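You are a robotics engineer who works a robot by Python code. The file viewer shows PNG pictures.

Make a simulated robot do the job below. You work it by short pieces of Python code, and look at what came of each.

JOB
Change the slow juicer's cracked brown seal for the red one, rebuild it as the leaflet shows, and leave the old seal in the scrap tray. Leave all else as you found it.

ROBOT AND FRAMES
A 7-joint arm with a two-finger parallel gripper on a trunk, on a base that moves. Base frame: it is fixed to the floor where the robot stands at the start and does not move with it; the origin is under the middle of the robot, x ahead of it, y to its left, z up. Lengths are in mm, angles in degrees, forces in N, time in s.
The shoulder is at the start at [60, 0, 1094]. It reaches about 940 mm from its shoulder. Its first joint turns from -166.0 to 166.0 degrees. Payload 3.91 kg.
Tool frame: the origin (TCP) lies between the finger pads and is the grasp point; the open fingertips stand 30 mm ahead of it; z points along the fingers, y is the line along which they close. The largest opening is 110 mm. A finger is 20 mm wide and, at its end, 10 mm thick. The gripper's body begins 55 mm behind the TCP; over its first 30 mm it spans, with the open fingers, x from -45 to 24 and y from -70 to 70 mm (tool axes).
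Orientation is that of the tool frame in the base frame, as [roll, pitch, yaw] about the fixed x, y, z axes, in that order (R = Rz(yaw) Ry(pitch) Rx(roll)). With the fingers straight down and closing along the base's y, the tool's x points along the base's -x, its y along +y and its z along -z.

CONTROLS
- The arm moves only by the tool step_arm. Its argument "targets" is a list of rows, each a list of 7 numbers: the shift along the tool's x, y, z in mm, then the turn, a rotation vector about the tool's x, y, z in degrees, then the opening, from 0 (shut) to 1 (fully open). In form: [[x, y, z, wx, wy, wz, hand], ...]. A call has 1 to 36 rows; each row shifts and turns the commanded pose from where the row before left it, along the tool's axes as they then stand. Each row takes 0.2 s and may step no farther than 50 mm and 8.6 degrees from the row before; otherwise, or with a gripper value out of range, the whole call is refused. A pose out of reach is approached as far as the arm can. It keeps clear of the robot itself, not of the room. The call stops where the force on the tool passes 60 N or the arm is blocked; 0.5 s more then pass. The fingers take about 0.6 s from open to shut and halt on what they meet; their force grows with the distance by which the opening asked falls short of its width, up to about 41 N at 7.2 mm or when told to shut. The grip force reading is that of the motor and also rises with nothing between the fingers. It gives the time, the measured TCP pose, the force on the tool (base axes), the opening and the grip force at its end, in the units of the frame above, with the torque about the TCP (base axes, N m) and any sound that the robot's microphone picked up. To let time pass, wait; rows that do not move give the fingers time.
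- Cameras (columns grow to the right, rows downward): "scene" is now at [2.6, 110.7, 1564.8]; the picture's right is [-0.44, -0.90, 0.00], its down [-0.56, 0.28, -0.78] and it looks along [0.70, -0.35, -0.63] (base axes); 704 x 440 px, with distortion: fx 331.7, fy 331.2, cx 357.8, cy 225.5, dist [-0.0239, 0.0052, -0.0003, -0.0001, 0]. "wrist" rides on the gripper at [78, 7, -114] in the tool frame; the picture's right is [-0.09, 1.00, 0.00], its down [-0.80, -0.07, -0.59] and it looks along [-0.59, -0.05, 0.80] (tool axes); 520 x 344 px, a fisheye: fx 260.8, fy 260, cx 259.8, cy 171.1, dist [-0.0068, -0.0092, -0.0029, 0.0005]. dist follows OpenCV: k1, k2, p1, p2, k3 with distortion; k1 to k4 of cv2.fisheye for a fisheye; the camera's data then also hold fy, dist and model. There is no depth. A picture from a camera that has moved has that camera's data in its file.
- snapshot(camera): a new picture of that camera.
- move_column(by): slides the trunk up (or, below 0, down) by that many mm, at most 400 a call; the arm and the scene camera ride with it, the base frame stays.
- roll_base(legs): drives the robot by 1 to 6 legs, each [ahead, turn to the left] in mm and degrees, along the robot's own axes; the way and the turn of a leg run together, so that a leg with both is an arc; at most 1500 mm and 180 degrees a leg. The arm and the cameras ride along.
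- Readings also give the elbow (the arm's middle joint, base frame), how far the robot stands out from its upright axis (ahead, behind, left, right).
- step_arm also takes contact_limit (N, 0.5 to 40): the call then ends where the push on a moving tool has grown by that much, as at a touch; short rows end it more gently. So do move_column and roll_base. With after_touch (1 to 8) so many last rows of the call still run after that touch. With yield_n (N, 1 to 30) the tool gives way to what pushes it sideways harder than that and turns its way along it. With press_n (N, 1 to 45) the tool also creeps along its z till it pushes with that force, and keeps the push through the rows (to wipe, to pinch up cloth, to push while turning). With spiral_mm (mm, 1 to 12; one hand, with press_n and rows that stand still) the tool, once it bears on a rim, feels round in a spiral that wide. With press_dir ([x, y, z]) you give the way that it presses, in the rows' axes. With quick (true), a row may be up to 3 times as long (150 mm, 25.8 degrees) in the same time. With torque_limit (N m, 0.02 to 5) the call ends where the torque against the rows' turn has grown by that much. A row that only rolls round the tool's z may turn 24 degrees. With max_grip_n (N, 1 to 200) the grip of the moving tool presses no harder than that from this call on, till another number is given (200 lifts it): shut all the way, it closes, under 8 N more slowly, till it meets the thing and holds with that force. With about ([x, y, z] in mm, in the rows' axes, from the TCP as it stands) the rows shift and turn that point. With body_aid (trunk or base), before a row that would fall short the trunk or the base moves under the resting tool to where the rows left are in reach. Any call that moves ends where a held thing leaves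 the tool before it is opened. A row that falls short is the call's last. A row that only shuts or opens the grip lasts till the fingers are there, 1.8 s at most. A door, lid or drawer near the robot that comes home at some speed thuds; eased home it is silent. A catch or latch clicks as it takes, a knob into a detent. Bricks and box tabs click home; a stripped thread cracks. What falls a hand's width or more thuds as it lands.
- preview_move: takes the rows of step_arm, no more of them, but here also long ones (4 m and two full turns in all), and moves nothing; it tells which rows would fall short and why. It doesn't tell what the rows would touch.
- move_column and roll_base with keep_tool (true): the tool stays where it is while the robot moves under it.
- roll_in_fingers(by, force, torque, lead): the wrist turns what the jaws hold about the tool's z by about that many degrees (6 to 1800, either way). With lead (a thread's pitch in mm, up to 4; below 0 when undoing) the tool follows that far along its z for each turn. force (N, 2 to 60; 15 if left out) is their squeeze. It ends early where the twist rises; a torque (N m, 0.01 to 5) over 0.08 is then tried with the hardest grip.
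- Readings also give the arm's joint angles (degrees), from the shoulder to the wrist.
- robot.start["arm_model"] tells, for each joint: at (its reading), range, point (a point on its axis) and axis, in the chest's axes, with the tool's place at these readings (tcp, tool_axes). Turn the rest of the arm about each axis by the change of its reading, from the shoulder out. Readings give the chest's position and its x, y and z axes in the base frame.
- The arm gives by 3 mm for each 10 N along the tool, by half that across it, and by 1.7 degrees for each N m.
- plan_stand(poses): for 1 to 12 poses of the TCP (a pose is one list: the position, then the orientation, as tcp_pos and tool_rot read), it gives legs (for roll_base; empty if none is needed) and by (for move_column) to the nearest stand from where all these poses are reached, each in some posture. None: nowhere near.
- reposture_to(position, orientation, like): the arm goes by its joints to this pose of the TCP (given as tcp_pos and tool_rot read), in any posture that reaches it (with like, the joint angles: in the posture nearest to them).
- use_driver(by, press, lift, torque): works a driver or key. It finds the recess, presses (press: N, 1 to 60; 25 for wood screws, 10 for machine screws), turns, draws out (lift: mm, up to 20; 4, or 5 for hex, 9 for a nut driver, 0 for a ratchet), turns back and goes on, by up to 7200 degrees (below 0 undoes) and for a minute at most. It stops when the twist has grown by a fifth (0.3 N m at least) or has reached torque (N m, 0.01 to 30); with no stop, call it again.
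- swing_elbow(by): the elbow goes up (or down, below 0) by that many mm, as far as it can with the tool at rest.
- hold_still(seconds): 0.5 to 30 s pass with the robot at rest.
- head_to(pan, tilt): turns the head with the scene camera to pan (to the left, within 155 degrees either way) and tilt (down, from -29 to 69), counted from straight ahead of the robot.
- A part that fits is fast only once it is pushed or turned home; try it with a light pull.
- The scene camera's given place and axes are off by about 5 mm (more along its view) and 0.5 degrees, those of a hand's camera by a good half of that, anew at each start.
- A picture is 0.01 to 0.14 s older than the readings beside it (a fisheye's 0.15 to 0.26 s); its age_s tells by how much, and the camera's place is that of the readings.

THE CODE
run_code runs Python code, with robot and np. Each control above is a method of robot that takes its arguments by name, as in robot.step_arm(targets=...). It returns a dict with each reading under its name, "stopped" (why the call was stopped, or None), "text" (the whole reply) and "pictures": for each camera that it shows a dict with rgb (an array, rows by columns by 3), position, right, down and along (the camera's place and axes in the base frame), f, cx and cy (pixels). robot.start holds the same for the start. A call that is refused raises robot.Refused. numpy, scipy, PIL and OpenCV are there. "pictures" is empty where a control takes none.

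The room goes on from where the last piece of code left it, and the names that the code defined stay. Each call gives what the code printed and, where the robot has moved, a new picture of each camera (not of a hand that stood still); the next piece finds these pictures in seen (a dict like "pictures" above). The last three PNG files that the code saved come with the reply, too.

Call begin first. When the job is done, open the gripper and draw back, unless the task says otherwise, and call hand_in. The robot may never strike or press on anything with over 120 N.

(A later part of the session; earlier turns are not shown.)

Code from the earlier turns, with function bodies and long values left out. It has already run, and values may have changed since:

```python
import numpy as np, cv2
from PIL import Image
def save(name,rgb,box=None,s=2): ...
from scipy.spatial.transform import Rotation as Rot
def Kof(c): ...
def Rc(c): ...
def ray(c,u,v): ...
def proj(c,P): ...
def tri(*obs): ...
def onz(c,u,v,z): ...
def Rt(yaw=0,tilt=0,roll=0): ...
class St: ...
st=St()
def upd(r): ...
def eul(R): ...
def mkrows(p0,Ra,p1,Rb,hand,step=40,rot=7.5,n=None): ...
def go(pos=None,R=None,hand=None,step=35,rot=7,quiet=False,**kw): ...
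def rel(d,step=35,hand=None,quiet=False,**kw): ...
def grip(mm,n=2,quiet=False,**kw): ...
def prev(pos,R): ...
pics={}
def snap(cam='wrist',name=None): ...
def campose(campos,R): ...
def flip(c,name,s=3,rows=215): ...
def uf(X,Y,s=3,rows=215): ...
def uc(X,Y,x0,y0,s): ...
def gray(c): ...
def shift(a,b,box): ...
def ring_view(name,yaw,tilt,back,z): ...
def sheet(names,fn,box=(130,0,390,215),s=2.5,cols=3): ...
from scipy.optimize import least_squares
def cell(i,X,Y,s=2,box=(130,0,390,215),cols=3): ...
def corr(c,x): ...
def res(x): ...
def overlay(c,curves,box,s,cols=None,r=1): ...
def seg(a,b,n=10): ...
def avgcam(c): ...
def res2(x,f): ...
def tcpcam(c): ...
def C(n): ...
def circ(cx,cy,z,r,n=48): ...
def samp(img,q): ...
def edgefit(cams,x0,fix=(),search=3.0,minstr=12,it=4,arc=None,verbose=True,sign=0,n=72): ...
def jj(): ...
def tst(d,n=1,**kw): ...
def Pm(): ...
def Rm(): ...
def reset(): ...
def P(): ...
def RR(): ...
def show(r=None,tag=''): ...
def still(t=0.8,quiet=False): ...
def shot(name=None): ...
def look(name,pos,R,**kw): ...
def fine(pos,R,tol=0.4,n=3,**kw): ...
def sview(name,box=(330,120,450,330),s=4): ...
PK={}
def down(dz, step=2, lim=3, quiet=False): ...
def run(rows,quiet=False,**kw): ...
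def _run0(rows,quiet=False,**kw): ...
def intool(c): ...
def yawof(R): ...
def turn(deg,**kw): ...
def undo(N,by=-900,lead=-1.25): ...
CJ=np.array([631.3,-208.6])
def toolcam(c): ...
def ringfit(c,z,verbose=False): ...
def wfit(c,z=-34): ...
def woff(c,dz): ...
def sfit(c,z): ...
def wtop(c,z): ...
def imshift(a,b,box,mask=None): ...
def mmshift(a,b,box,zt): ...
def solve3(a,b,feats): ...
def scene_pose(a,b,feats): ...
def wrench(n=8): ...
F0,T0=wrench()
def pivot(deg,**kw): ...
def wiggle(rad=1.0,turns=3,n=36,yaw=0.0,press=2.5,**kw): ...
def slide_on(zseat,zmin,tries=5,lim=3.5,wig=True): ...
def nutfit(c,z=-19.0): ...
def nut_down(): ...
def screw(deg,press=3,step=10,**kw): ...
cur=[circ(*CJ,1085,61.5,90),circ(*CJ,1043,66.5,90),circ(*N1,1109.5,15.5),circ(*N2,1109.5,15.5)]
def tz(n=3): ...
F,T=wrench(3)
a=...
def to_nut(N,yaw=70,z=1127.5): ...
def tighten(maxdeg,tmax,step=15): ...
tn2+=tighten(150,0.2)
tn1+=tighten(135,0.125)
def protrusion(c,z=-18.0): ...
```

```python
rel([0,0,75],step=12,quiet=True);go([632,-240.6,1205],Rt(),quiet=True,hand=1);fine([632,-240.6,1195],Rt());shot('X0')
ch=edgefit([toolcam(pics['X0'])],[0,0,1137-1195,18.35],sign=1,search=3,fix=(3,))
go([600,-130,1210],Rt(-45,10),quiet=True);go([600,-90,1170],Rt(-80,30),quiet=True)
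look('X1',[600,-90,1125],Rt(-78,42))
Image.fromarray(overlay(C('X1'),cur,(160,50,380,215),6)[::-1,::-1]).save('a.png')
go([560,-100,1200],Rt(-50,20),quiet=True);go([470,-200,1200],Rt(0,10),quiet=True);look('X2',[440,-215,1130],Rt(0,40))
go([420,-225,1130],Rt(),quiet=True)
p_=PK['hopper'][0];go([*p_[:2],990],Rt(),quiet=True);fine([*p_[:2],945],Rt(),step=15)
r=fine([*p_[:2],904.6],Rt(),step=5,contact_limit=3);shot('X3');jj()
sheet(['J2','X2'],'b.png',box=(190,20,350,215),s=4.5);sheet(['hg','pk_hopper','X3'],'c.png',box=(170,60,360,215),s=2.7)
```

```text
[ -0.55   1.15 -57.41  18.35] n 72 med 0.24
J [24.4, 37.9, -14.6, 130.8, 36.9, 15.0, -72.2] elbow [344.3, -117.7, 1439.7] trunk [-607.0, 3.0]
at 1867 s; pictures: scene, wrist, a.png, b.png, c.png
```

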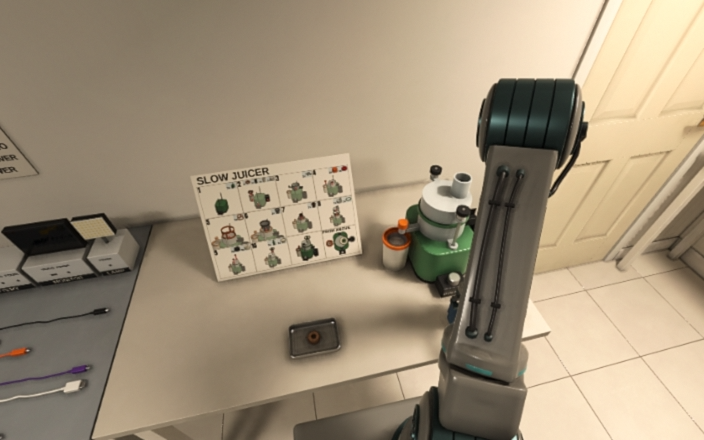

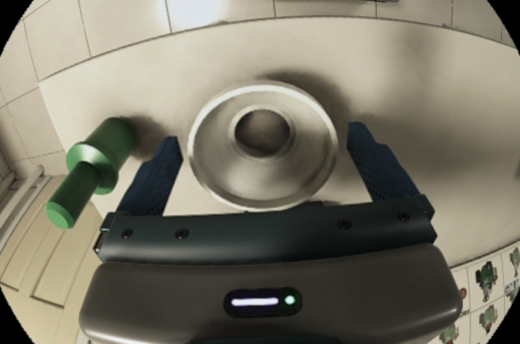

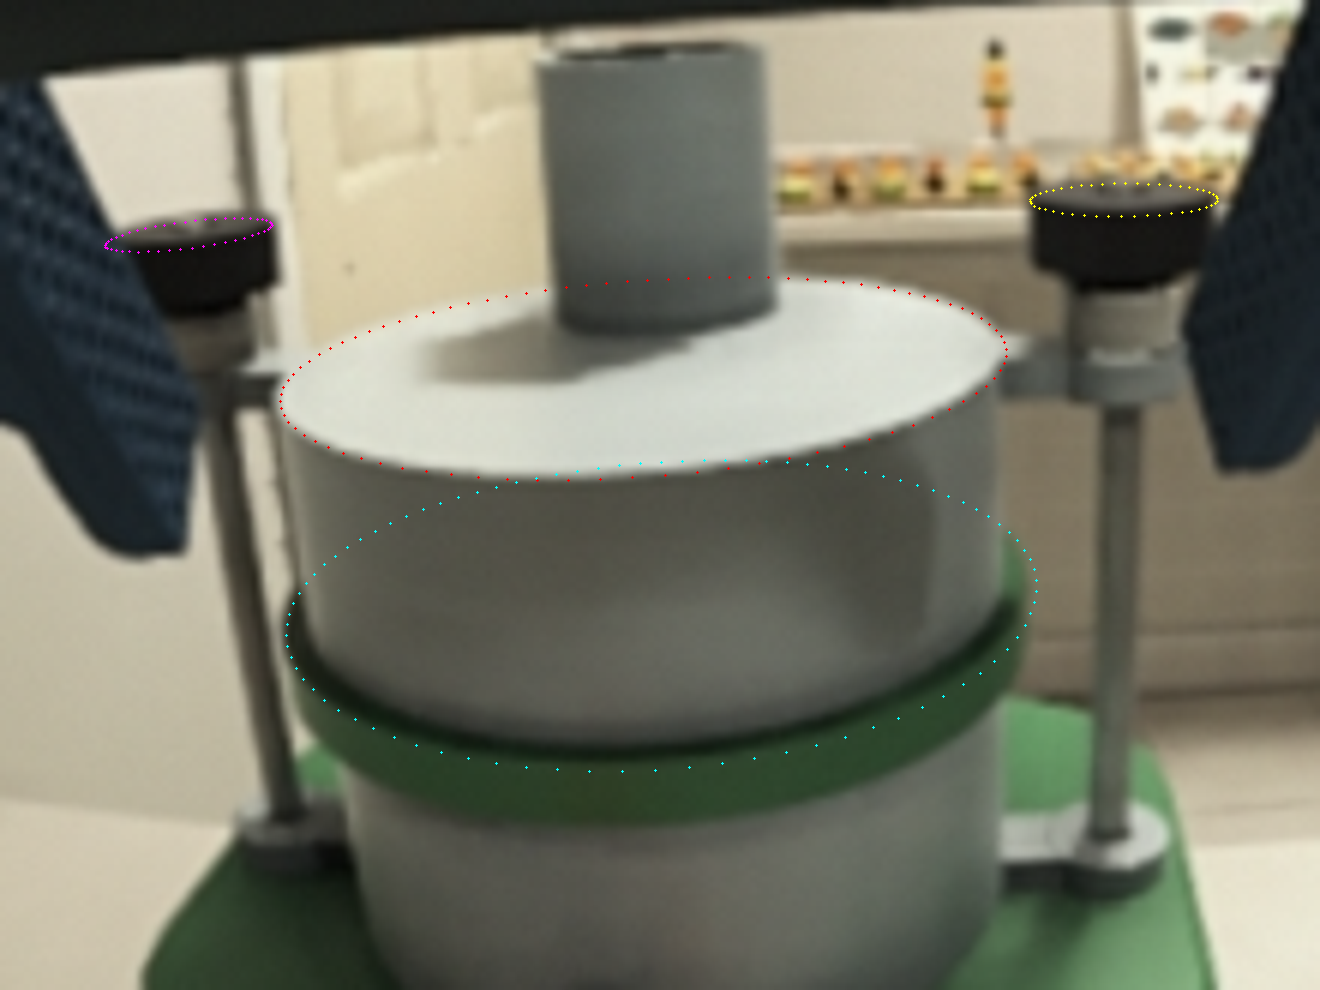

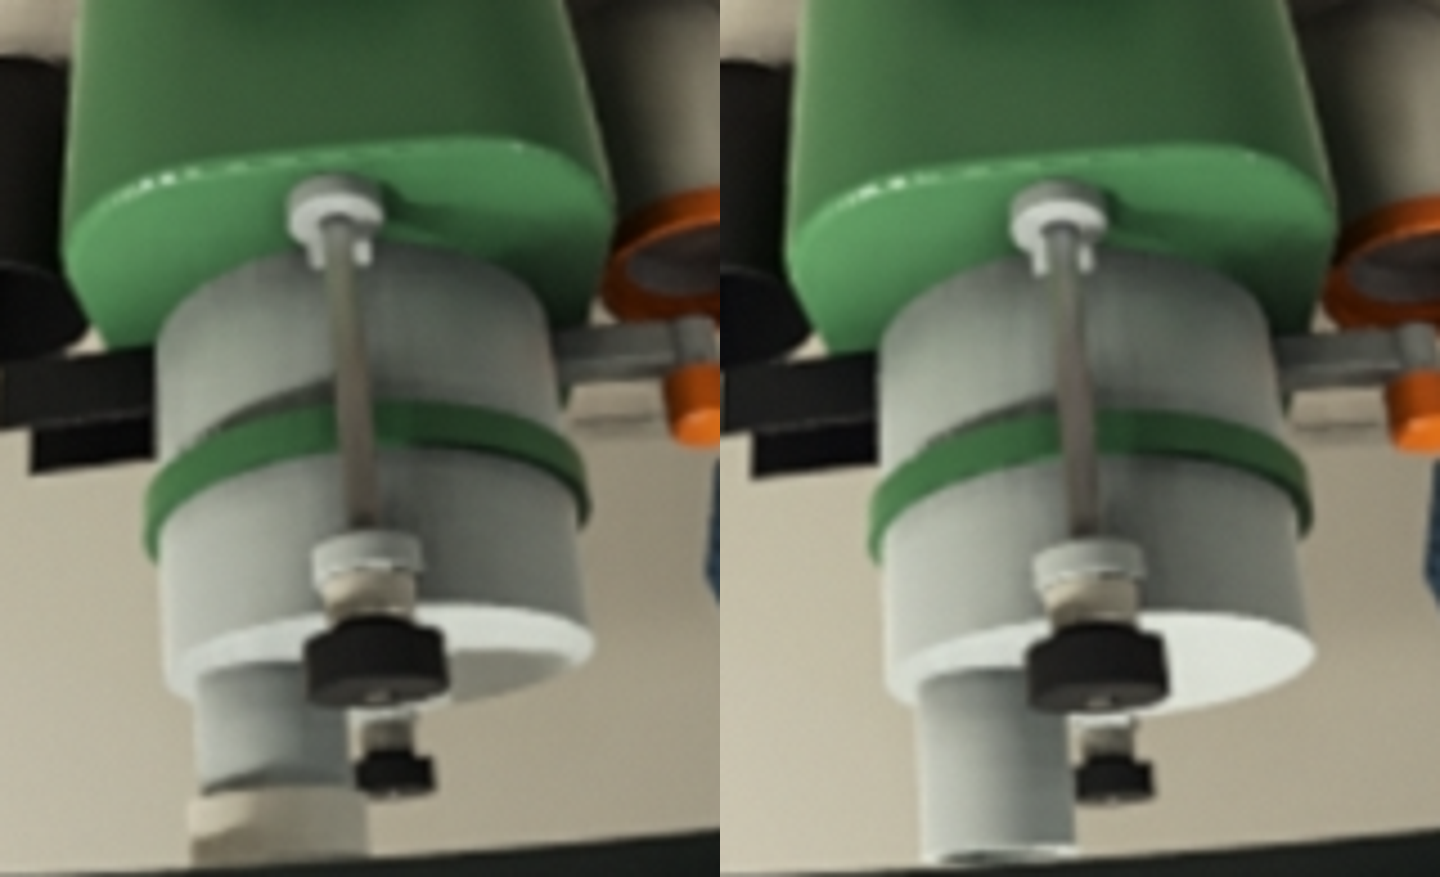

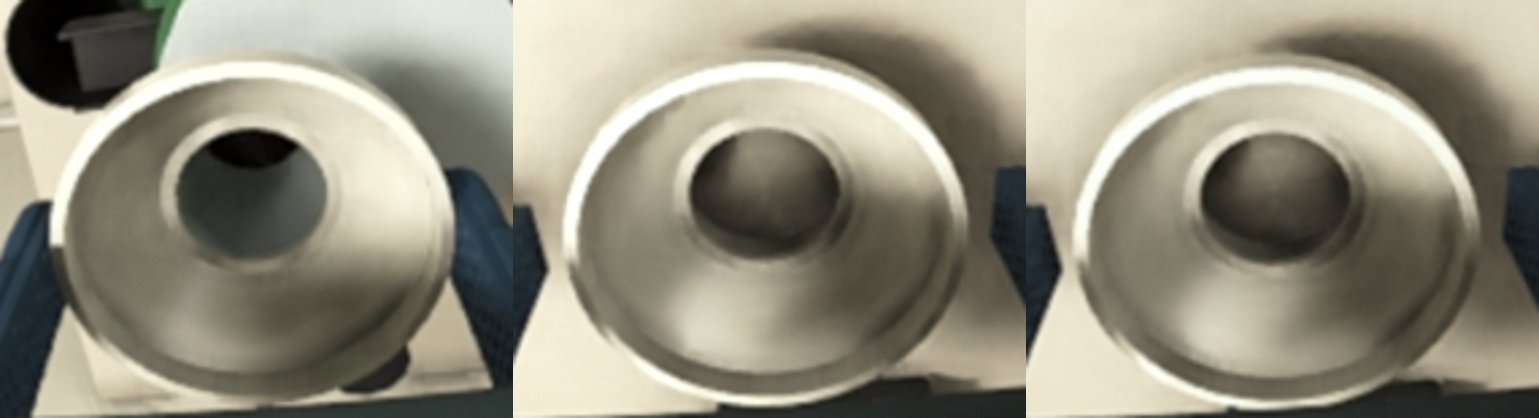

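```python
HB=(205,75,325,205)
for i in range(4):
    e,cc=mmshift(pics['pk_hopper'],shot('X3'),(225,78,300,165),-25);print(e,cc)
    if np.linalg.norm(e)<0.6: break
    rel([*(e*0.8),0],quiet=True)
grip(0,n=5,max_grip_n=22);still();c=shot('X4')
def hopfit(c): return edgefit([toolcam(c)],[0,0,-36,18.3],search=3,sign=1,fix=(),verbose=False)
print(hopfit(pics['hg']),hopfit(c),mmshift(pics['pk_hopper'],c,(225,78,300,165),-25))
rel([0,0,30],step=8,quiet=True);go([420,-225,1240],Rt(),quiet=True,step=25);go([631.5,-239.8,1240],Rt(),quiet=True,step=25)
fine([631.5,-239.8,1215],Rt());fine([631.5,-239.8,1196],Rt(),step=3,contact_limit=3);c=shot('X5')
XF=[((280,0,320,28),-86),((335,35,400,95),-200),((172,40,225,85),-215),((220,0,270,40),-190)]
print(scene_pose(pics['X0'],c,XF)[0],[mmshift(pics['X0'],c,b_,z_) for b_,z_ in XF[:1]])
sheet(['X0','X5'],'a.png',box=(160,0,410,215),s=3)
```

```text
[ 0.99 -0.51] 0.9979300099852735
[ 0.03 -0.37] 0.999052696343883
 t 1870.8 est [ 405.9 -225.2  904.6] p [406.2, -224.3, 904.5] rot [-180.0, 0.1, -179.8] F [-0.6, 0.5, 1.2] T [-0.02, 0.02, 0.01] gap 87.1 gf 19.3  {'mean force': [0.27, 0.06, -0.04]}
  still: p [406.2, -224.3, 904.5] [-180.0, 0.1, -179.8] meanF [0.0, -0.48, -0.12] T [0.01, -0.01, -0.03] gap 87.1 
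[-62.42   3.82  77.42   4.31] [-38.78   2.33  32.51   9.63] (array([ 0.07, -0.23]), 0.9847397365654059)
[ 1.14 -0.19 -4.1  -0.22  0.05  0.13] [(array([ 0.83, -1.24]), 0.9864767110817337)]
at 1884 s; pictures: scene, wrist, a.png
```

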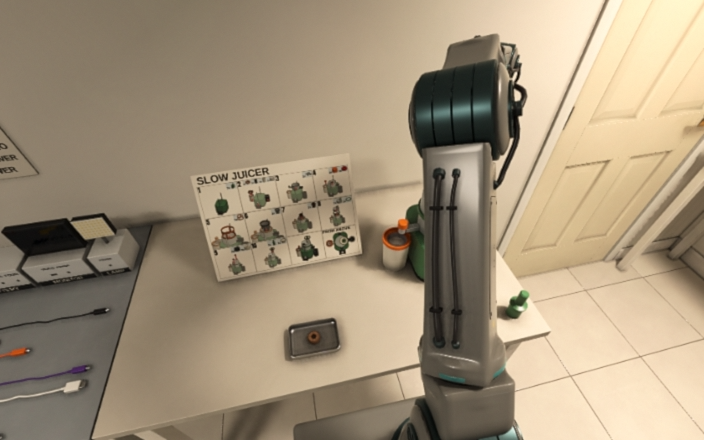

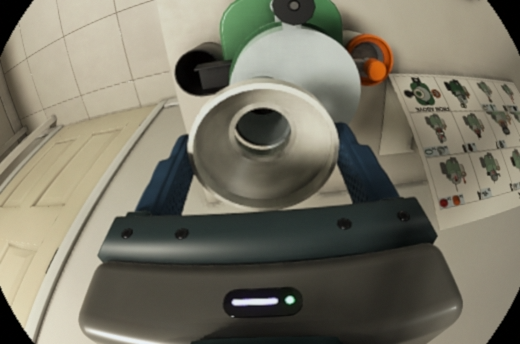

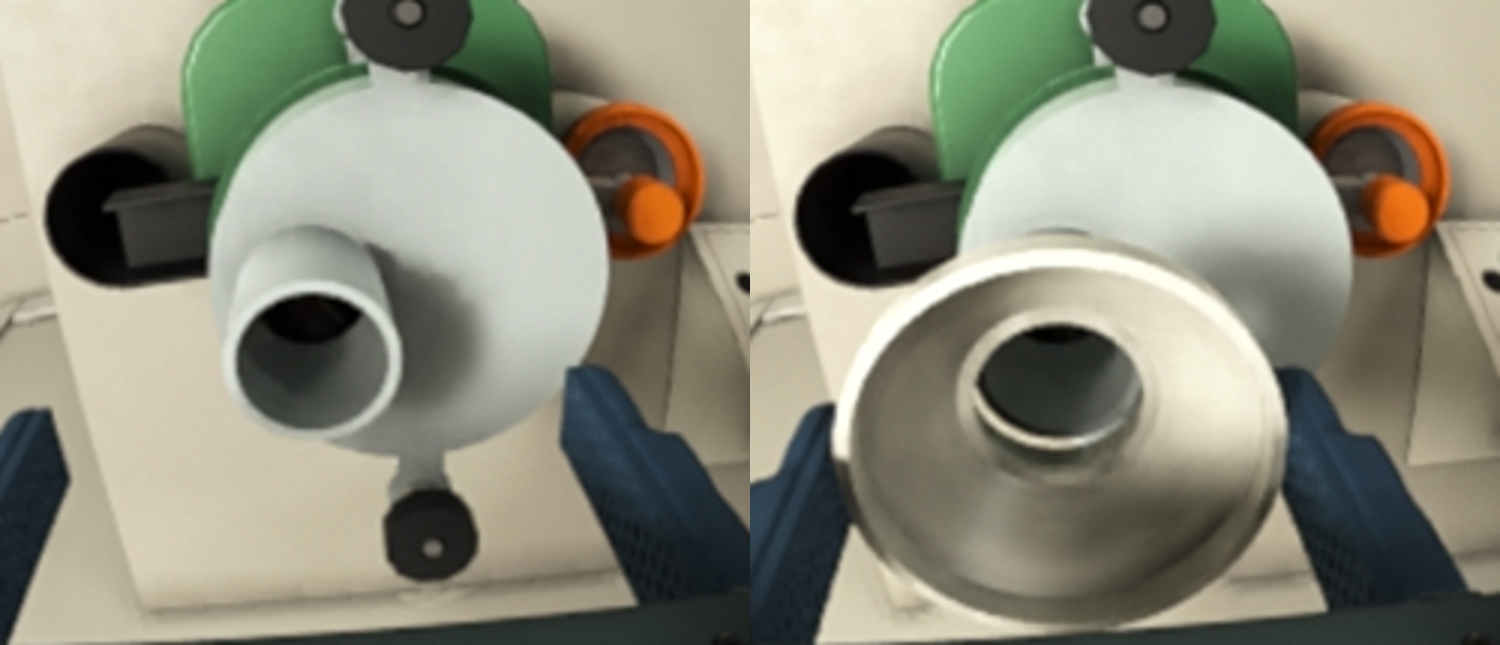

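```python
rel([0.5,0,0],quiet=True)
r=down(24,step=0.8,lim=3.5);F=still();c=shot('X6')
sheet(['hg','X6'],'a.png',box=(160,0,410,215),s=3)
```

```text
TOUCH t 1887.4 est [ 632.  -239.8 1190. ] p [631.7, -239.9, 1190.0] [180.0, 0.1, 179.7] F [0.1, -0.1, 0.8] T [-0.03, 0.01, 0.0] gap 87.1 
  still: p [631.8, -239.8, 1190.0] [180.0, 0.1, 179.7] meanF [0.31, 0.02, 0.4] T [0.04, -0.02, 0.0] gap 87.1
at 1889 s; pictures: scene, wrist, a.png
```

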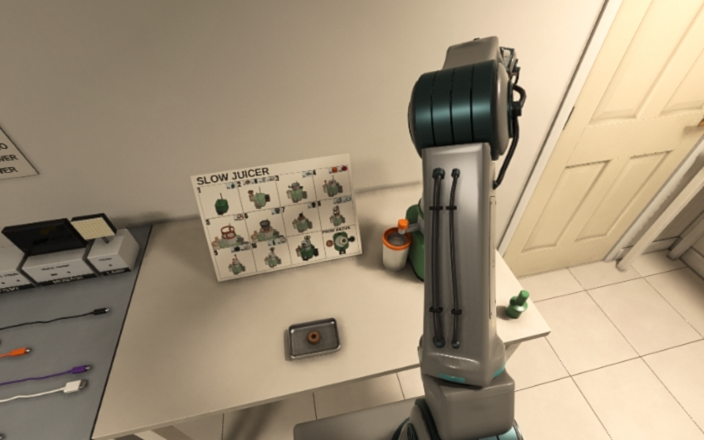

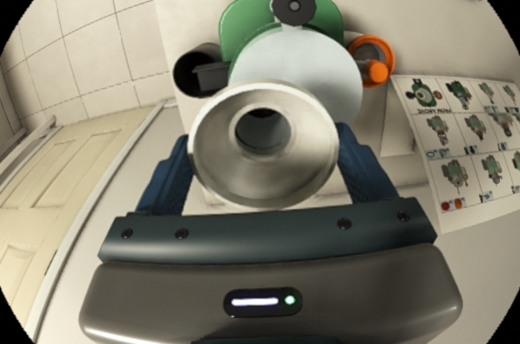

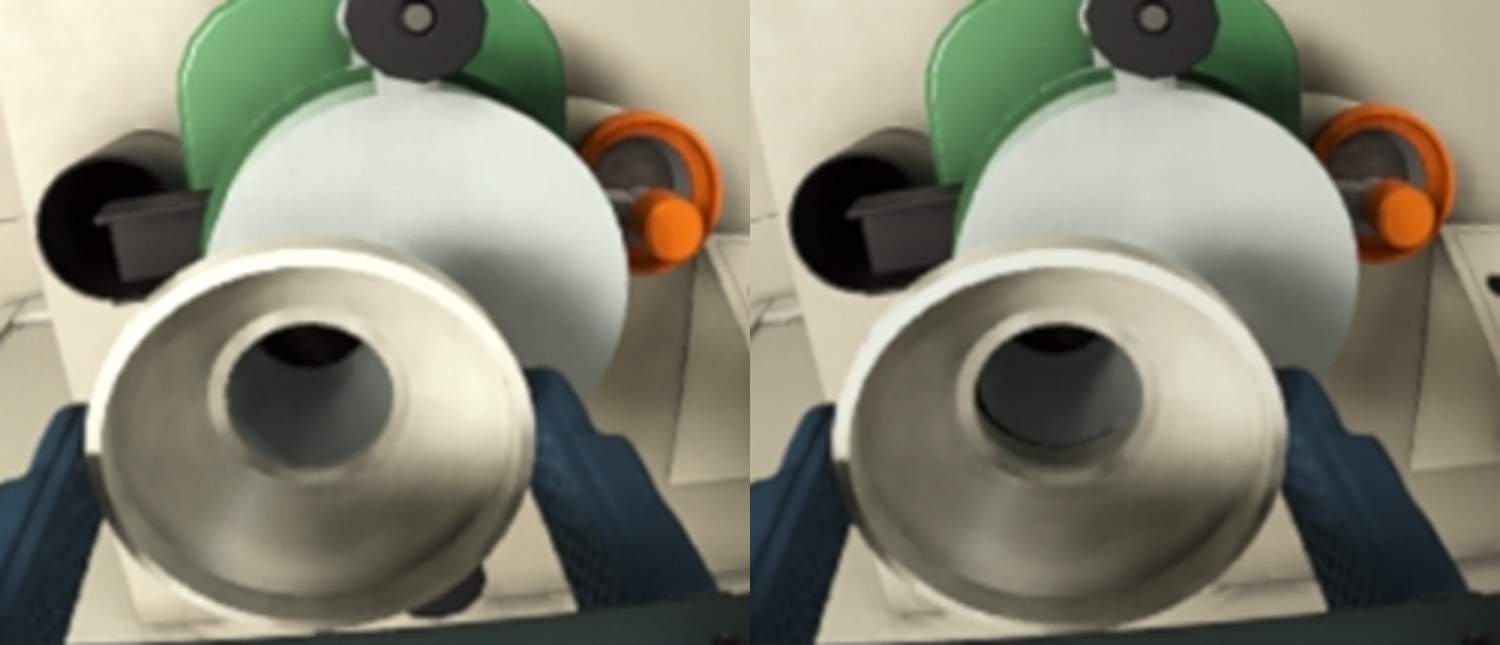

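```python
rel([0,0.5,1.2],quiet=True);r=down(18,step=0.8,lim=3)
if r['stopped'] and P()[2]>1180: r=wiggle(1.1,press=2.0)
F=still();c=shot('X7');print(scene_pose(pics['hg'],c,[((280,0,320,28),-68),((350,35,405,95),-185),((168,42,222,85),-200),((220,0,270,30),-175)])[0])
sheet(['hg','X7'],'a.png',box=(160,0,410,215),s=3)
```

```text
TOUCH t 1890.6 est [ 632.1 -239.4 1188.4] p [630.3, -239.8, 1188.4] [180.0, 0.1, 179.7] F [0.6, 0.3, 0.8] T [-0.02, 0.0, -0.01] gap 87.1 
 t 1898.0 est [ 632.1 -239.4 1189.1] p [629.4, -241.2, 1189.1] rot [180.0, 0.3, 179.7] F [0.9, -0.3, 2.8] T [-0.01, -0.07, 0.02] gap 87.1 gf 19.5  
  still: p [629.3, -241.2, 1189.1] [180.0, 0.3, 179.7] meanF [1.03, -0.22, 2.4] T [-0.03, -0.11, 0.01] gap 87.1 
[  0.74   0.65 -14.11  -0.61  -0.06   0.04]
at 1899 s; pictures: scene, wrist, a.png
```

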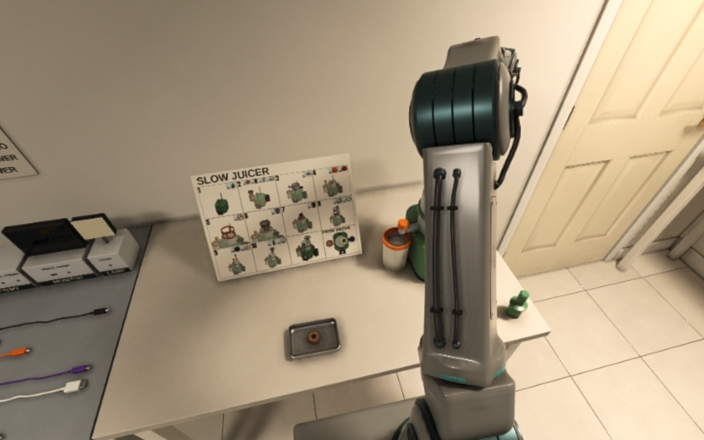

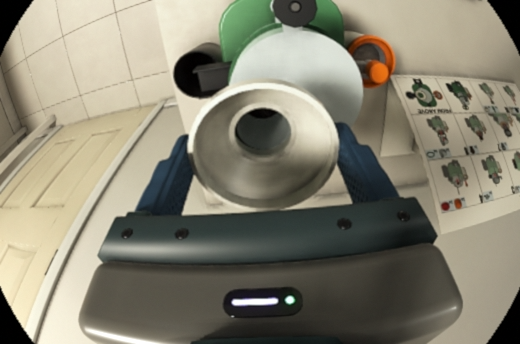

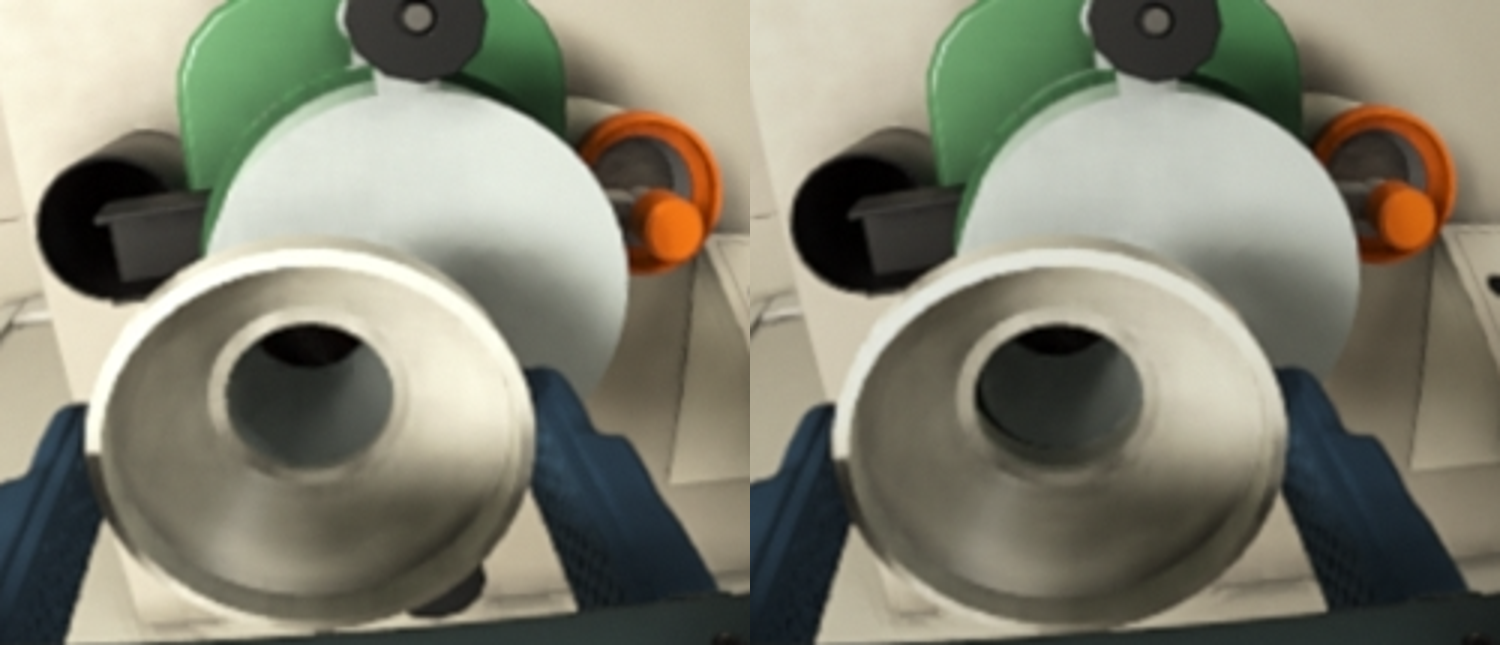

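```python
rel([0,0,3],quiet=True);rel([1.2,0,0],quiet=True);c=shot('X8')
XG=[((280,0,320,28),-68),((350,35,405,95),-185),((168,42,222,85),-200),((220,0,270,30),-175)]
print(scene_pose(pics['hg'],c,XG)[0])
r=down(20,step=0.8,lim=3.5)
if r['stopped'] and P()[2]>1180: F,T=wrench(3);print(F,T);r=wiggle(1.0,press=1.5)
F=still();c=shot('X9');print(scene_pose(pics['hg'],c,XG)[0])
sheet(['hg','X9'],'a.png',box=(160,0,410,215),s=3)
```

```text
[ -1.25   1.   -15.86  -0.59  -0.27   0.14]
  TOUCH t 1902.7 est [ 632.7 -239.8 1190.1] p [633.3, -239.7, 1190.1] [179.9, 0.1, 179.6] F [-0.4, -0.3, 1.2] T [0.0, -0.04, 0.02] gap 87.1 
[-0.08  0.1   0.42] [-0.01  0.    0.01]
 t 1911.5 est [ 632.7 -239.8 1184.1] p [631.7, -241.0, 1184.1] rot [179.9, 0.1, 179.6] F [1.0, -0.6, 0.2] T [0.0, -0.01, -0.01] gap 87.1 gf 19.3  
  still: p [631.6, -241.2, 1184.1] [179.9, 0.1, 179.6] meanF [0.12, 0.05, -0.52] T [0.01, 0.02, -0.02] gap 87.1 
[-0.18  0.07 -8.22 -0.58 -0.14  0.17]
at 1913 s; pictures: scene, wrist, a.png
```

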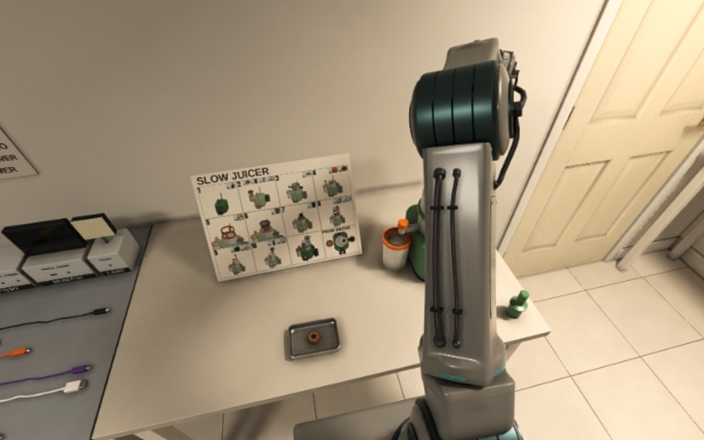

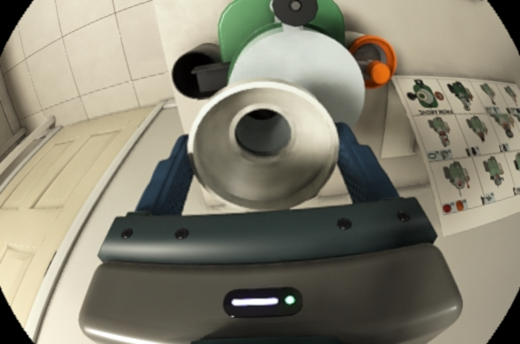

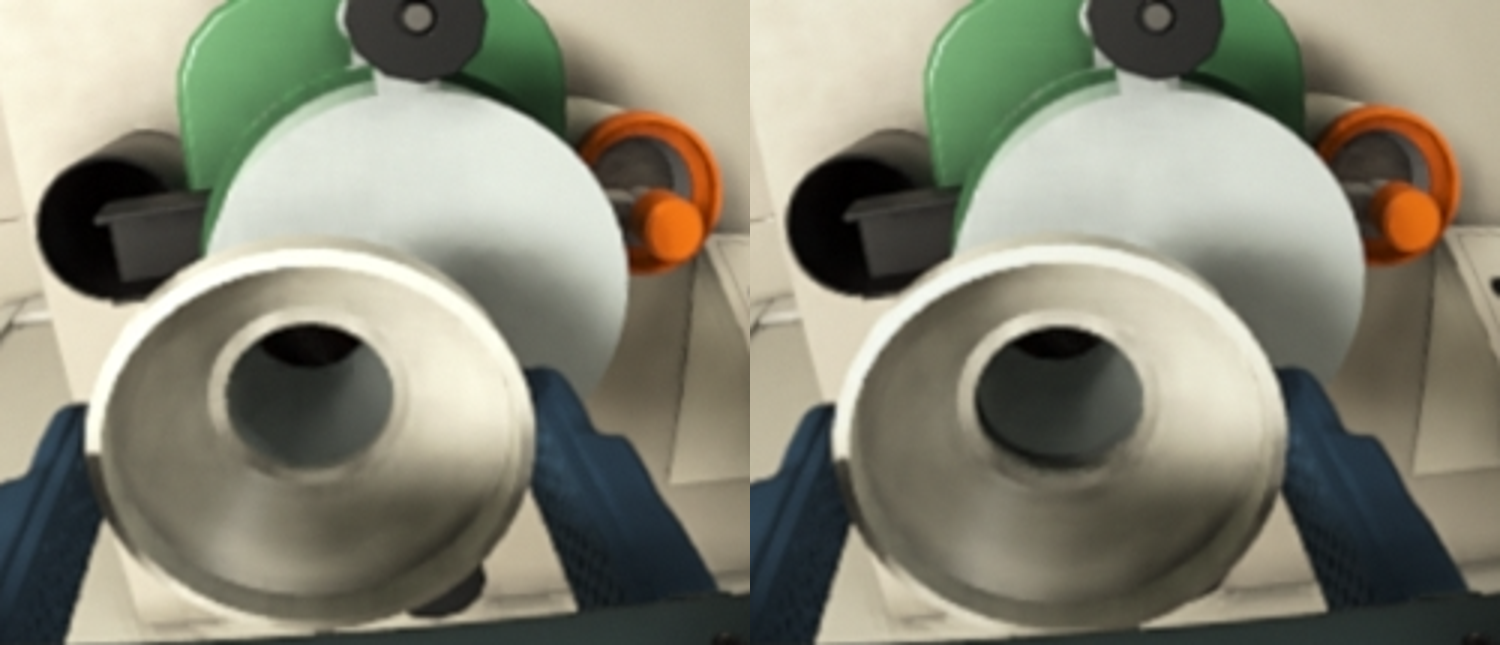

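```python
r=down(12,step=0.8,lim=5);F=still();c=shot('X10');print(scene_pose(pics['hg'],c,XG)[0],mmshift(pics['hg'],c,(225,100,300,165),-30))
sheet(['hg','X10'],'a.png',box=(160,0,410,215),s=3)
```

```text
TOUCH t 1916.0 est [ 632.7 -239.8 1176.8] p [632.3, -238.9, 1176.8] [179.9, -0.1, 179.8] F [-0.5, 0.7, 0.9] T [-0.01, 0.03, -0.01] gap 87.1 
  still: p [632.3, -238.9, 1176.8] [179.9, -0.1, 179.8] meanF [0.03, -0.02, 0.53] T [0.01, 0.02, 0.01] gap 87.1 
[ 0.47 -0.53  0.38 -0.54 -0.14  0.16] (array([ 1.1, -0.3]), 0.9898754689446985)
at 1917 s; pictures: scene, wrist, a.png
```

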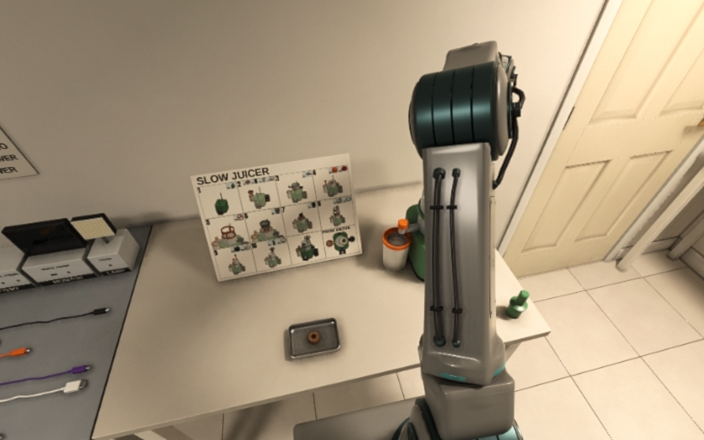

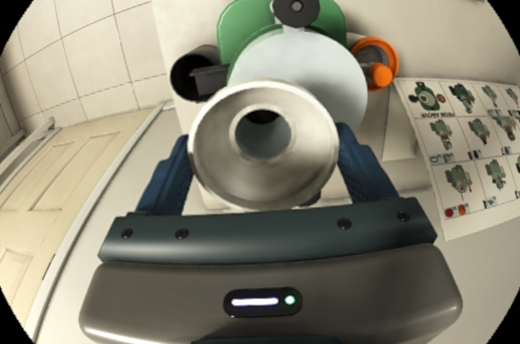

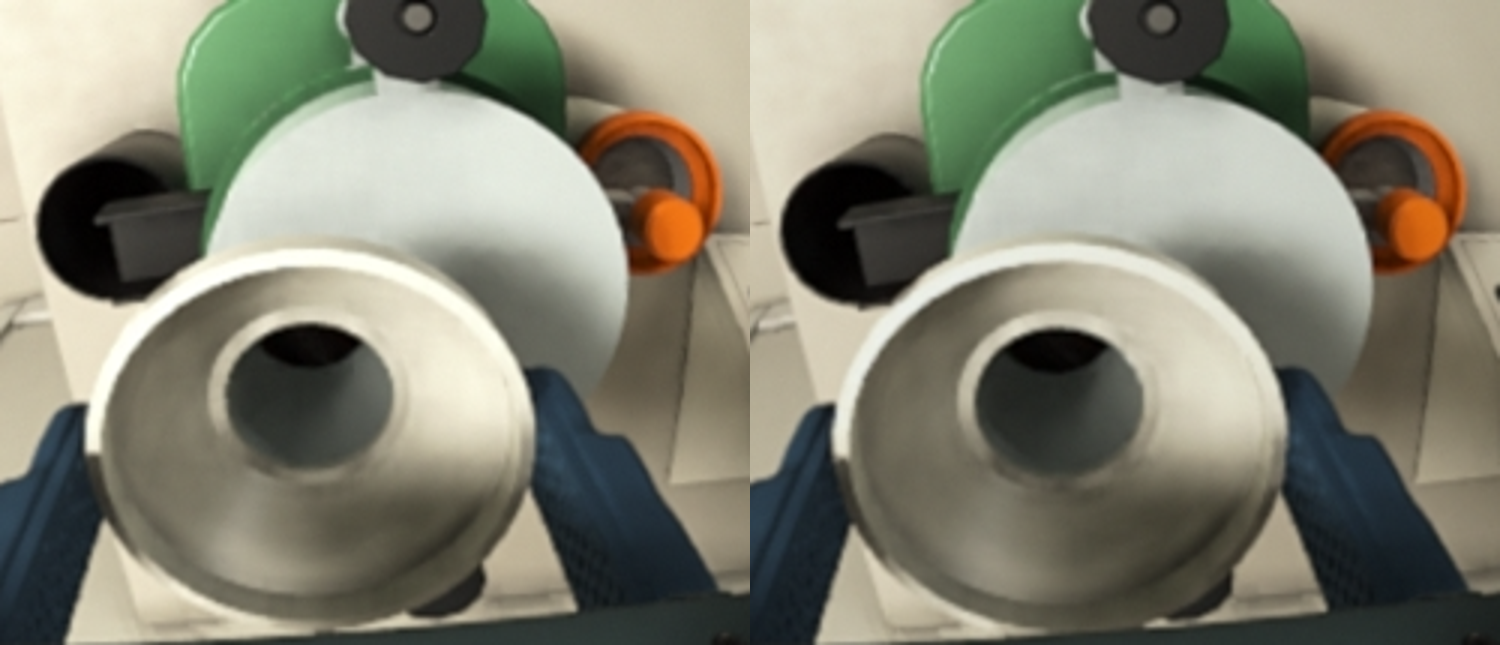

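```python
grip(110,n=4,quiet=True);rel([0,0,4],quiet=True);shot('Y0')
go([632,-240.6,1240],Rt(),step=10,quiet=True);shot('Y1')
def tiltfit(cs,x0):
    # fit hopper rim as a circle with free height at each side through two half fits
    return edgefit(cs,x0,search=2,sign=-1,fix=(3,),verbose=False)
print(tiltfit([C('h0'),C('h1')],[632,-240.4,1166,43.8]),tiltfit([C('Y0'),C('Y1')],[632,-240.4,1166,43.8]))
go([600,-130,1235],Rt(-45,10),quiet=True);go([600,-80,1200],Rt(-80,30),quiet=True)
look('Y2',[600,-80,1160],Rt(-78,45))
Image.fromarray(overlay(C('Y2'),[circ(632,-240.4,1166,43.7,90),circ(632,-240.4,1121.5,25,40),circ(*CJ,1085,61.5,90)],(180,80,360,215),7)[::-1,::-1]).save('b.png')
sheet(['h1','Y0'],'a.png',box=(160,0,410,215),s=3)
```

```text
[ 630.96 -239.79 1164.87   43.8 ] [ 632.49 -239.96 1165.1    43.8 ]
at 1929 s; pictures: scene, wrist, b.png, a.png
```

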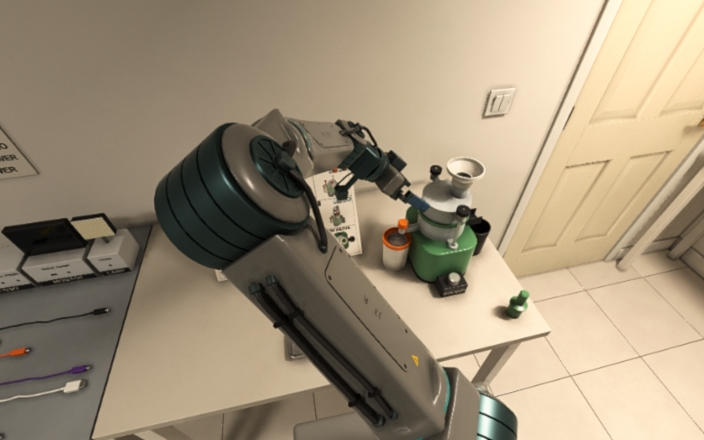

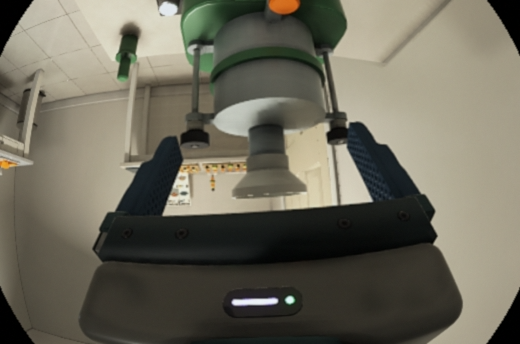

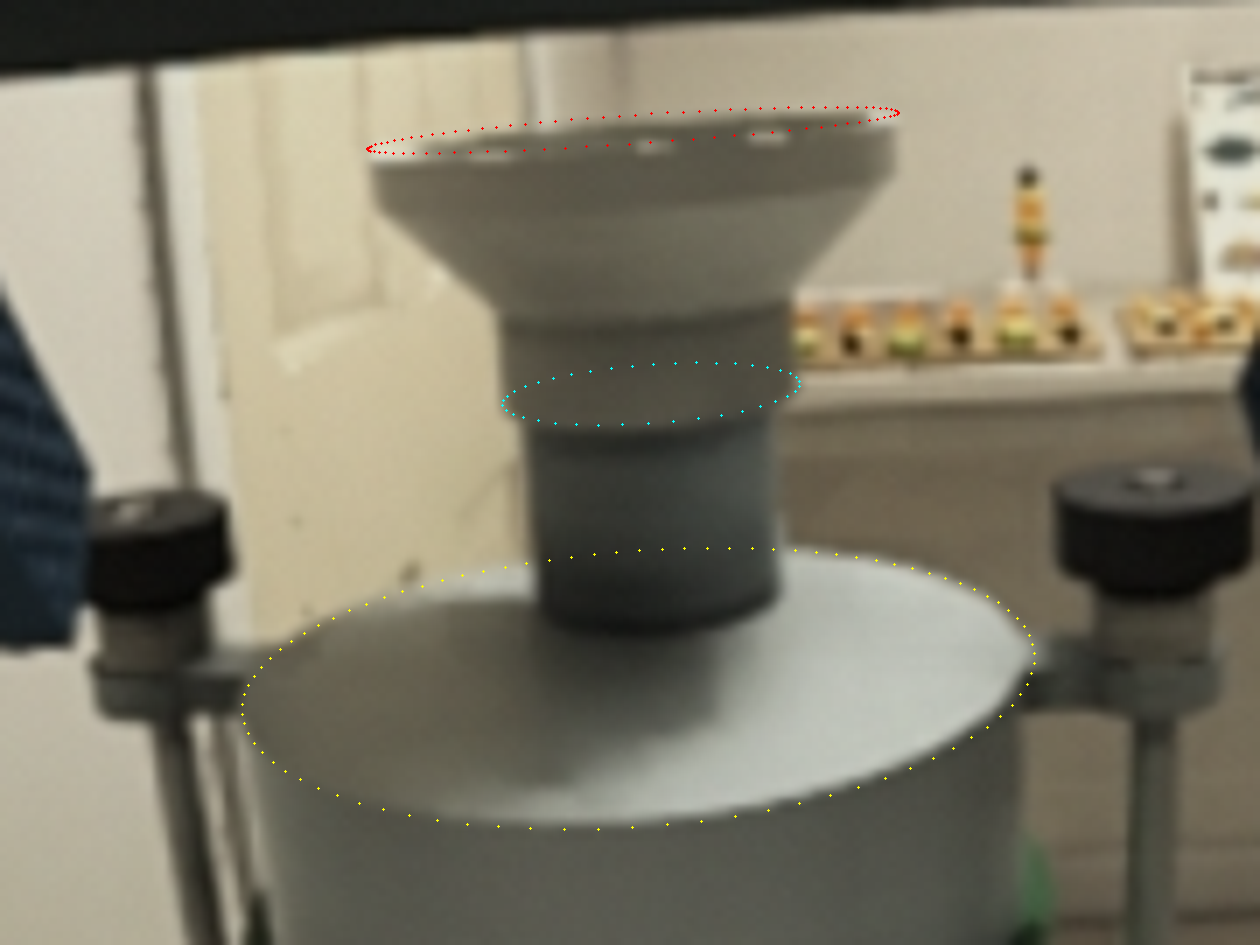

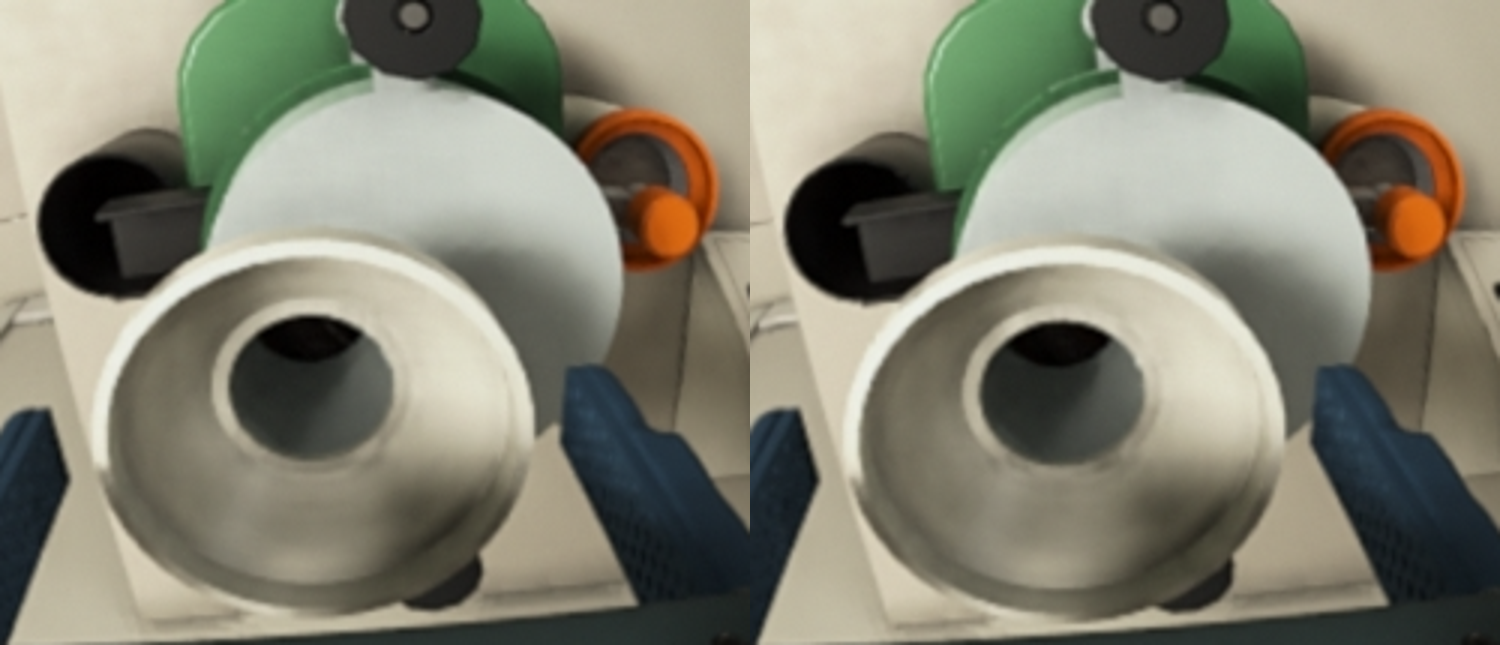

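```python
print(P(), PK['pusher'])
go([560,-80,1230],Rt(-50,20))
go([450,-200,1250],Rt())
go([400.2,-340.2,1100],Rt())
shot('pu0')
print(P())
```

```text
[ 599.62  -80.4  1159.77] (array([ 400.2, -340.2,  947.6]), array([[-1., -0., -0.],
       [ 0.,  1.,  0.],
       [-0., -0., -1.]]))
 t 1930.3 est [ 559.8  -79.8 1230.2] p [559.4, -79.6, 1230.4] rot [180.0, 20.1, 130.4] F [-0.2, 0.1, 0.2] T [-0.01, -0.02, -0.01] gap 110.0 gf 0.0  
 t 1933.0 est [ 450.6 -199.4 1250.4] p [451.3, -198.4, 1251.0] rot [179.9, 0.0, -179.9] F [0.7, -0.3, -0.8] T [-0.05, 0.0, 0.01] gap 110.0 gf 0.1  
 t 1936.1 est [ 399.7 -339.5 1100.9] p [399.3, -338.7, 1101.8] rot [-180.0, 0.0, 180.0] F [-0.7, -0.3, 0.2] T [0.02, 0.01, 0.0] gap 110.0 gf 0.0  
[ 399.75 -339.55 1100.85]
at 1937 s; pictures: scene, wrist
```

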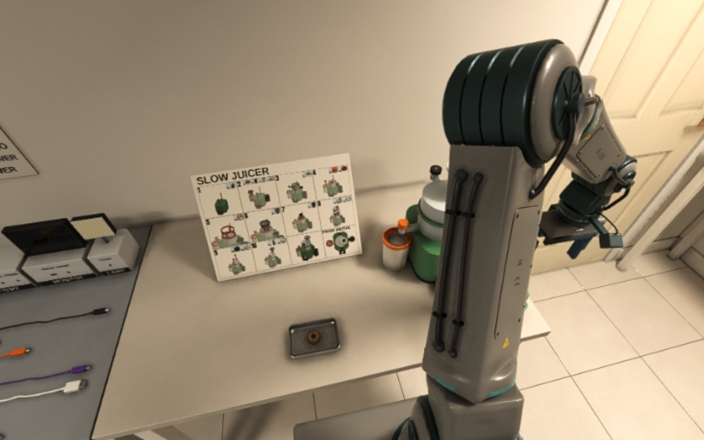

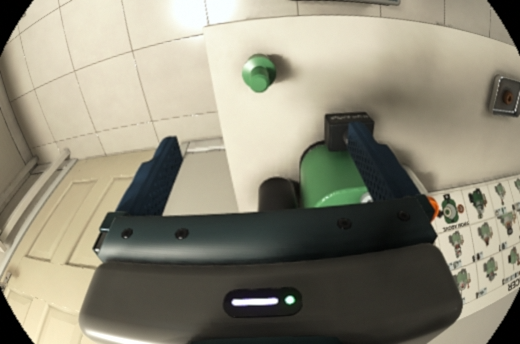

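```python
import inspect
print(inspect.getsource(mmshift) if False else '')
go([400.2,-340.2,1010],Rt(),hand=50/110)
fine([400.2,-340.2,947.6],Rt(),contact_limit=6)
shot('pu1')
sheet(['pk_pusher','pu1','pg','p0'],'a.png',(130,30,390,230),2,2)
print(P())
```

```text
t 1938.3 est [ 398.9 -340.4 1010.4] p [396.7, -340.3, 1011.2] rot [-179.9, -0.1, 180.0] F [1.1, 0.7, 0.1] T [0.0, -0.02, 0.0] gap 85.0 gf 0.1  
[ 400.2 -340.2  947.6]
at 1944 s; pictures: scene, wrist, a.png
```

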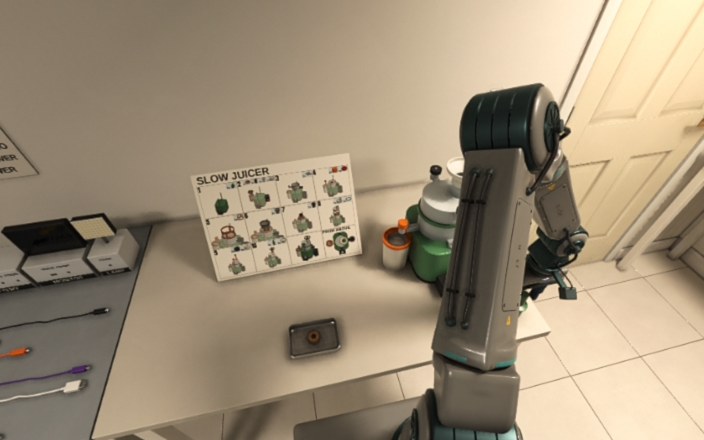

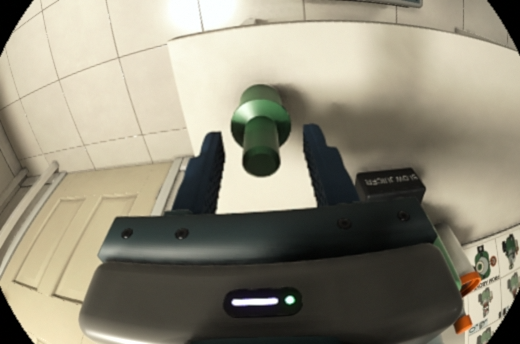

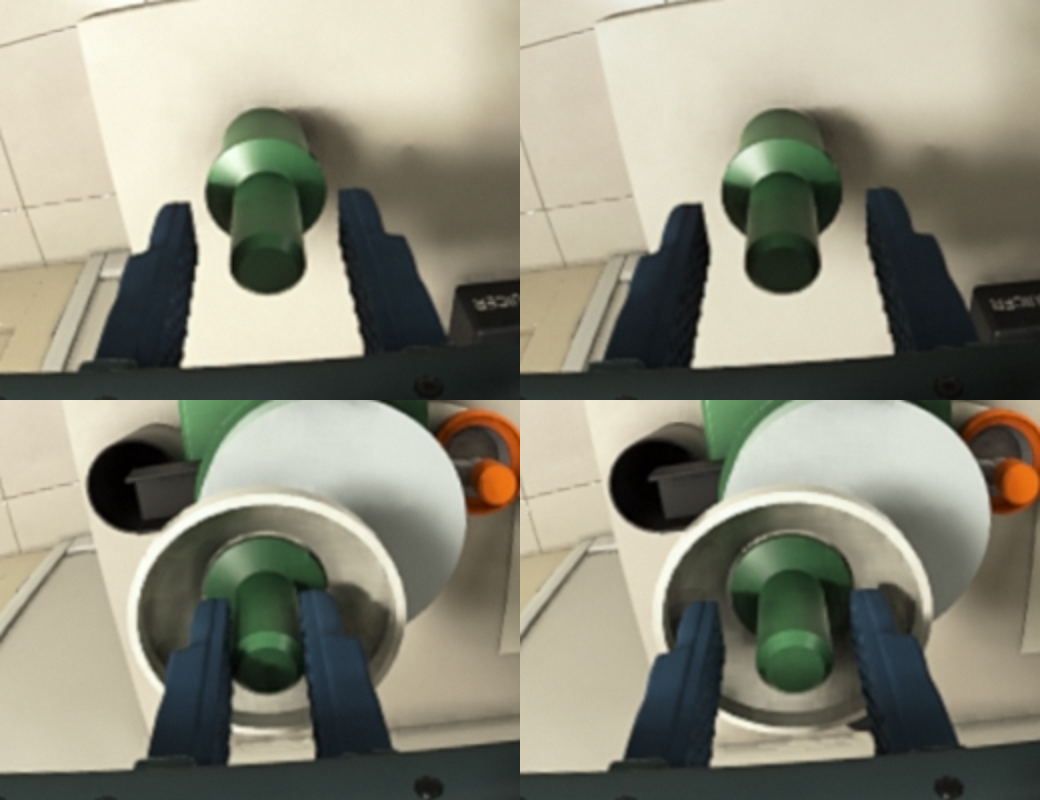

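```python
print(mmshift('pk_pusher','pu1',(235,85,290,180),-20) if 'mmshift' in globals() else '')
fine([400.2,-341.2,947.6],Rt())
shot('pu2')
F0=still()
grip(0,max_grip_n=22)
shot('pu3')
print(still()-F0)
rel([0,0,30],step=10)
print(still()-F0)
shot('pu4')
sheet(['pu2','pu3','pu4','pg'],'a.png',(130,30,390,230),2,2)
```

```text
Traceback (most recent call last):
  File "code116", line 1, in <module>
    print(mmshift('pk_pusher','pu1',(235,85,290,180),-20) if 'mmshift' in globals() else '')
          ~~~~~~~^^^^^^^^^^^^^^^^^^^^^^^^^^^^^^^^^^^^^^^^
  File "code72", line 15, in mmshift
    s_,cc=imshift(a,b,box);u,v=(box[0]+box[2])/2,(box[1]+box[3])/2;t=toolcam(a)
          ~~~~~~~^^^^^^^^^
  File "code72", line 5, in imshift
    A=cv2.GaussianBlur(a['rgb'].astype(np.float32).mean(2),(0,0),0.8);B_=cv2.GaussianBlur(b['rgb'].astype(np.float32).mean(2),(0,0),0.8)
                       ~^^^^^^^
TypeError: string indices must be integers, not 'str'
at 1944 s; pictures: none, as the robot has not moved
```

```python
print(mmshift(pics['pk_pusher'],pics['pu1'],(235,85,290,180),-20))
fine([400.2,-341.2,947.6],Rt())
shot('pu2')
F0=still()
grip(0,max_grip_n=22)
shot('pu3')
print(still()-F0)
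rel([0,0,30],step=10)
print(still()-F0)
shot('pu4')
sheet(['pu2','pu3','pu4','pg'],'a.png',(130,30,390,230),2,2)
```

```text
(array([-0.1 , -1.35]), 0.9960946249975589)
  still: p [402.4, -341.2, 947.5] [-179.9, -0.1, 180.0] meanF [0.02, 0.14, 0.01] T [0.0, -0.01, -0.01] gap 49.9 
 t 1947.6 est [ 400.2 -341.2  947.6] p [402.5, -341.2, 947.9] rot [-179.9, -0.2, 180.0] F [-0.3, -0.7, 0.9] T [0.0, -0.01, 0.01] gap 20.7 gf 20.0  {'mean force': [0.27, 0.02, 0.24]}
  still: p [402.5, -341.2, 947.9] [-179.9, -0.2, 180.0] meanF [-0.41, 0.6, 0.39] T [-0.01, 0.01, -0.01] gap 20.7 
[-0.43  0.46  0.38]
 t 1950.0 est [ 400.6 -340.9  978. ] p [402.3, -339.7, 979.5] rot [180.0, -0.2, 180.0] F [0.7, 0.4, -0.5] T [0.02, 0.03, 0.0] gap 20.7 gf 19.7  
  still: p [402.2, -339.8, 979.3] [-179.9, -0.2, 180.0] meanF [-0.04, 0.07, -0.75] T [-0.02, 0.02, 0.03] gap 20.7 
[-0.06 -0.07 -0.76]
at 1951 s; pictures: scene, wrist, a.png
```

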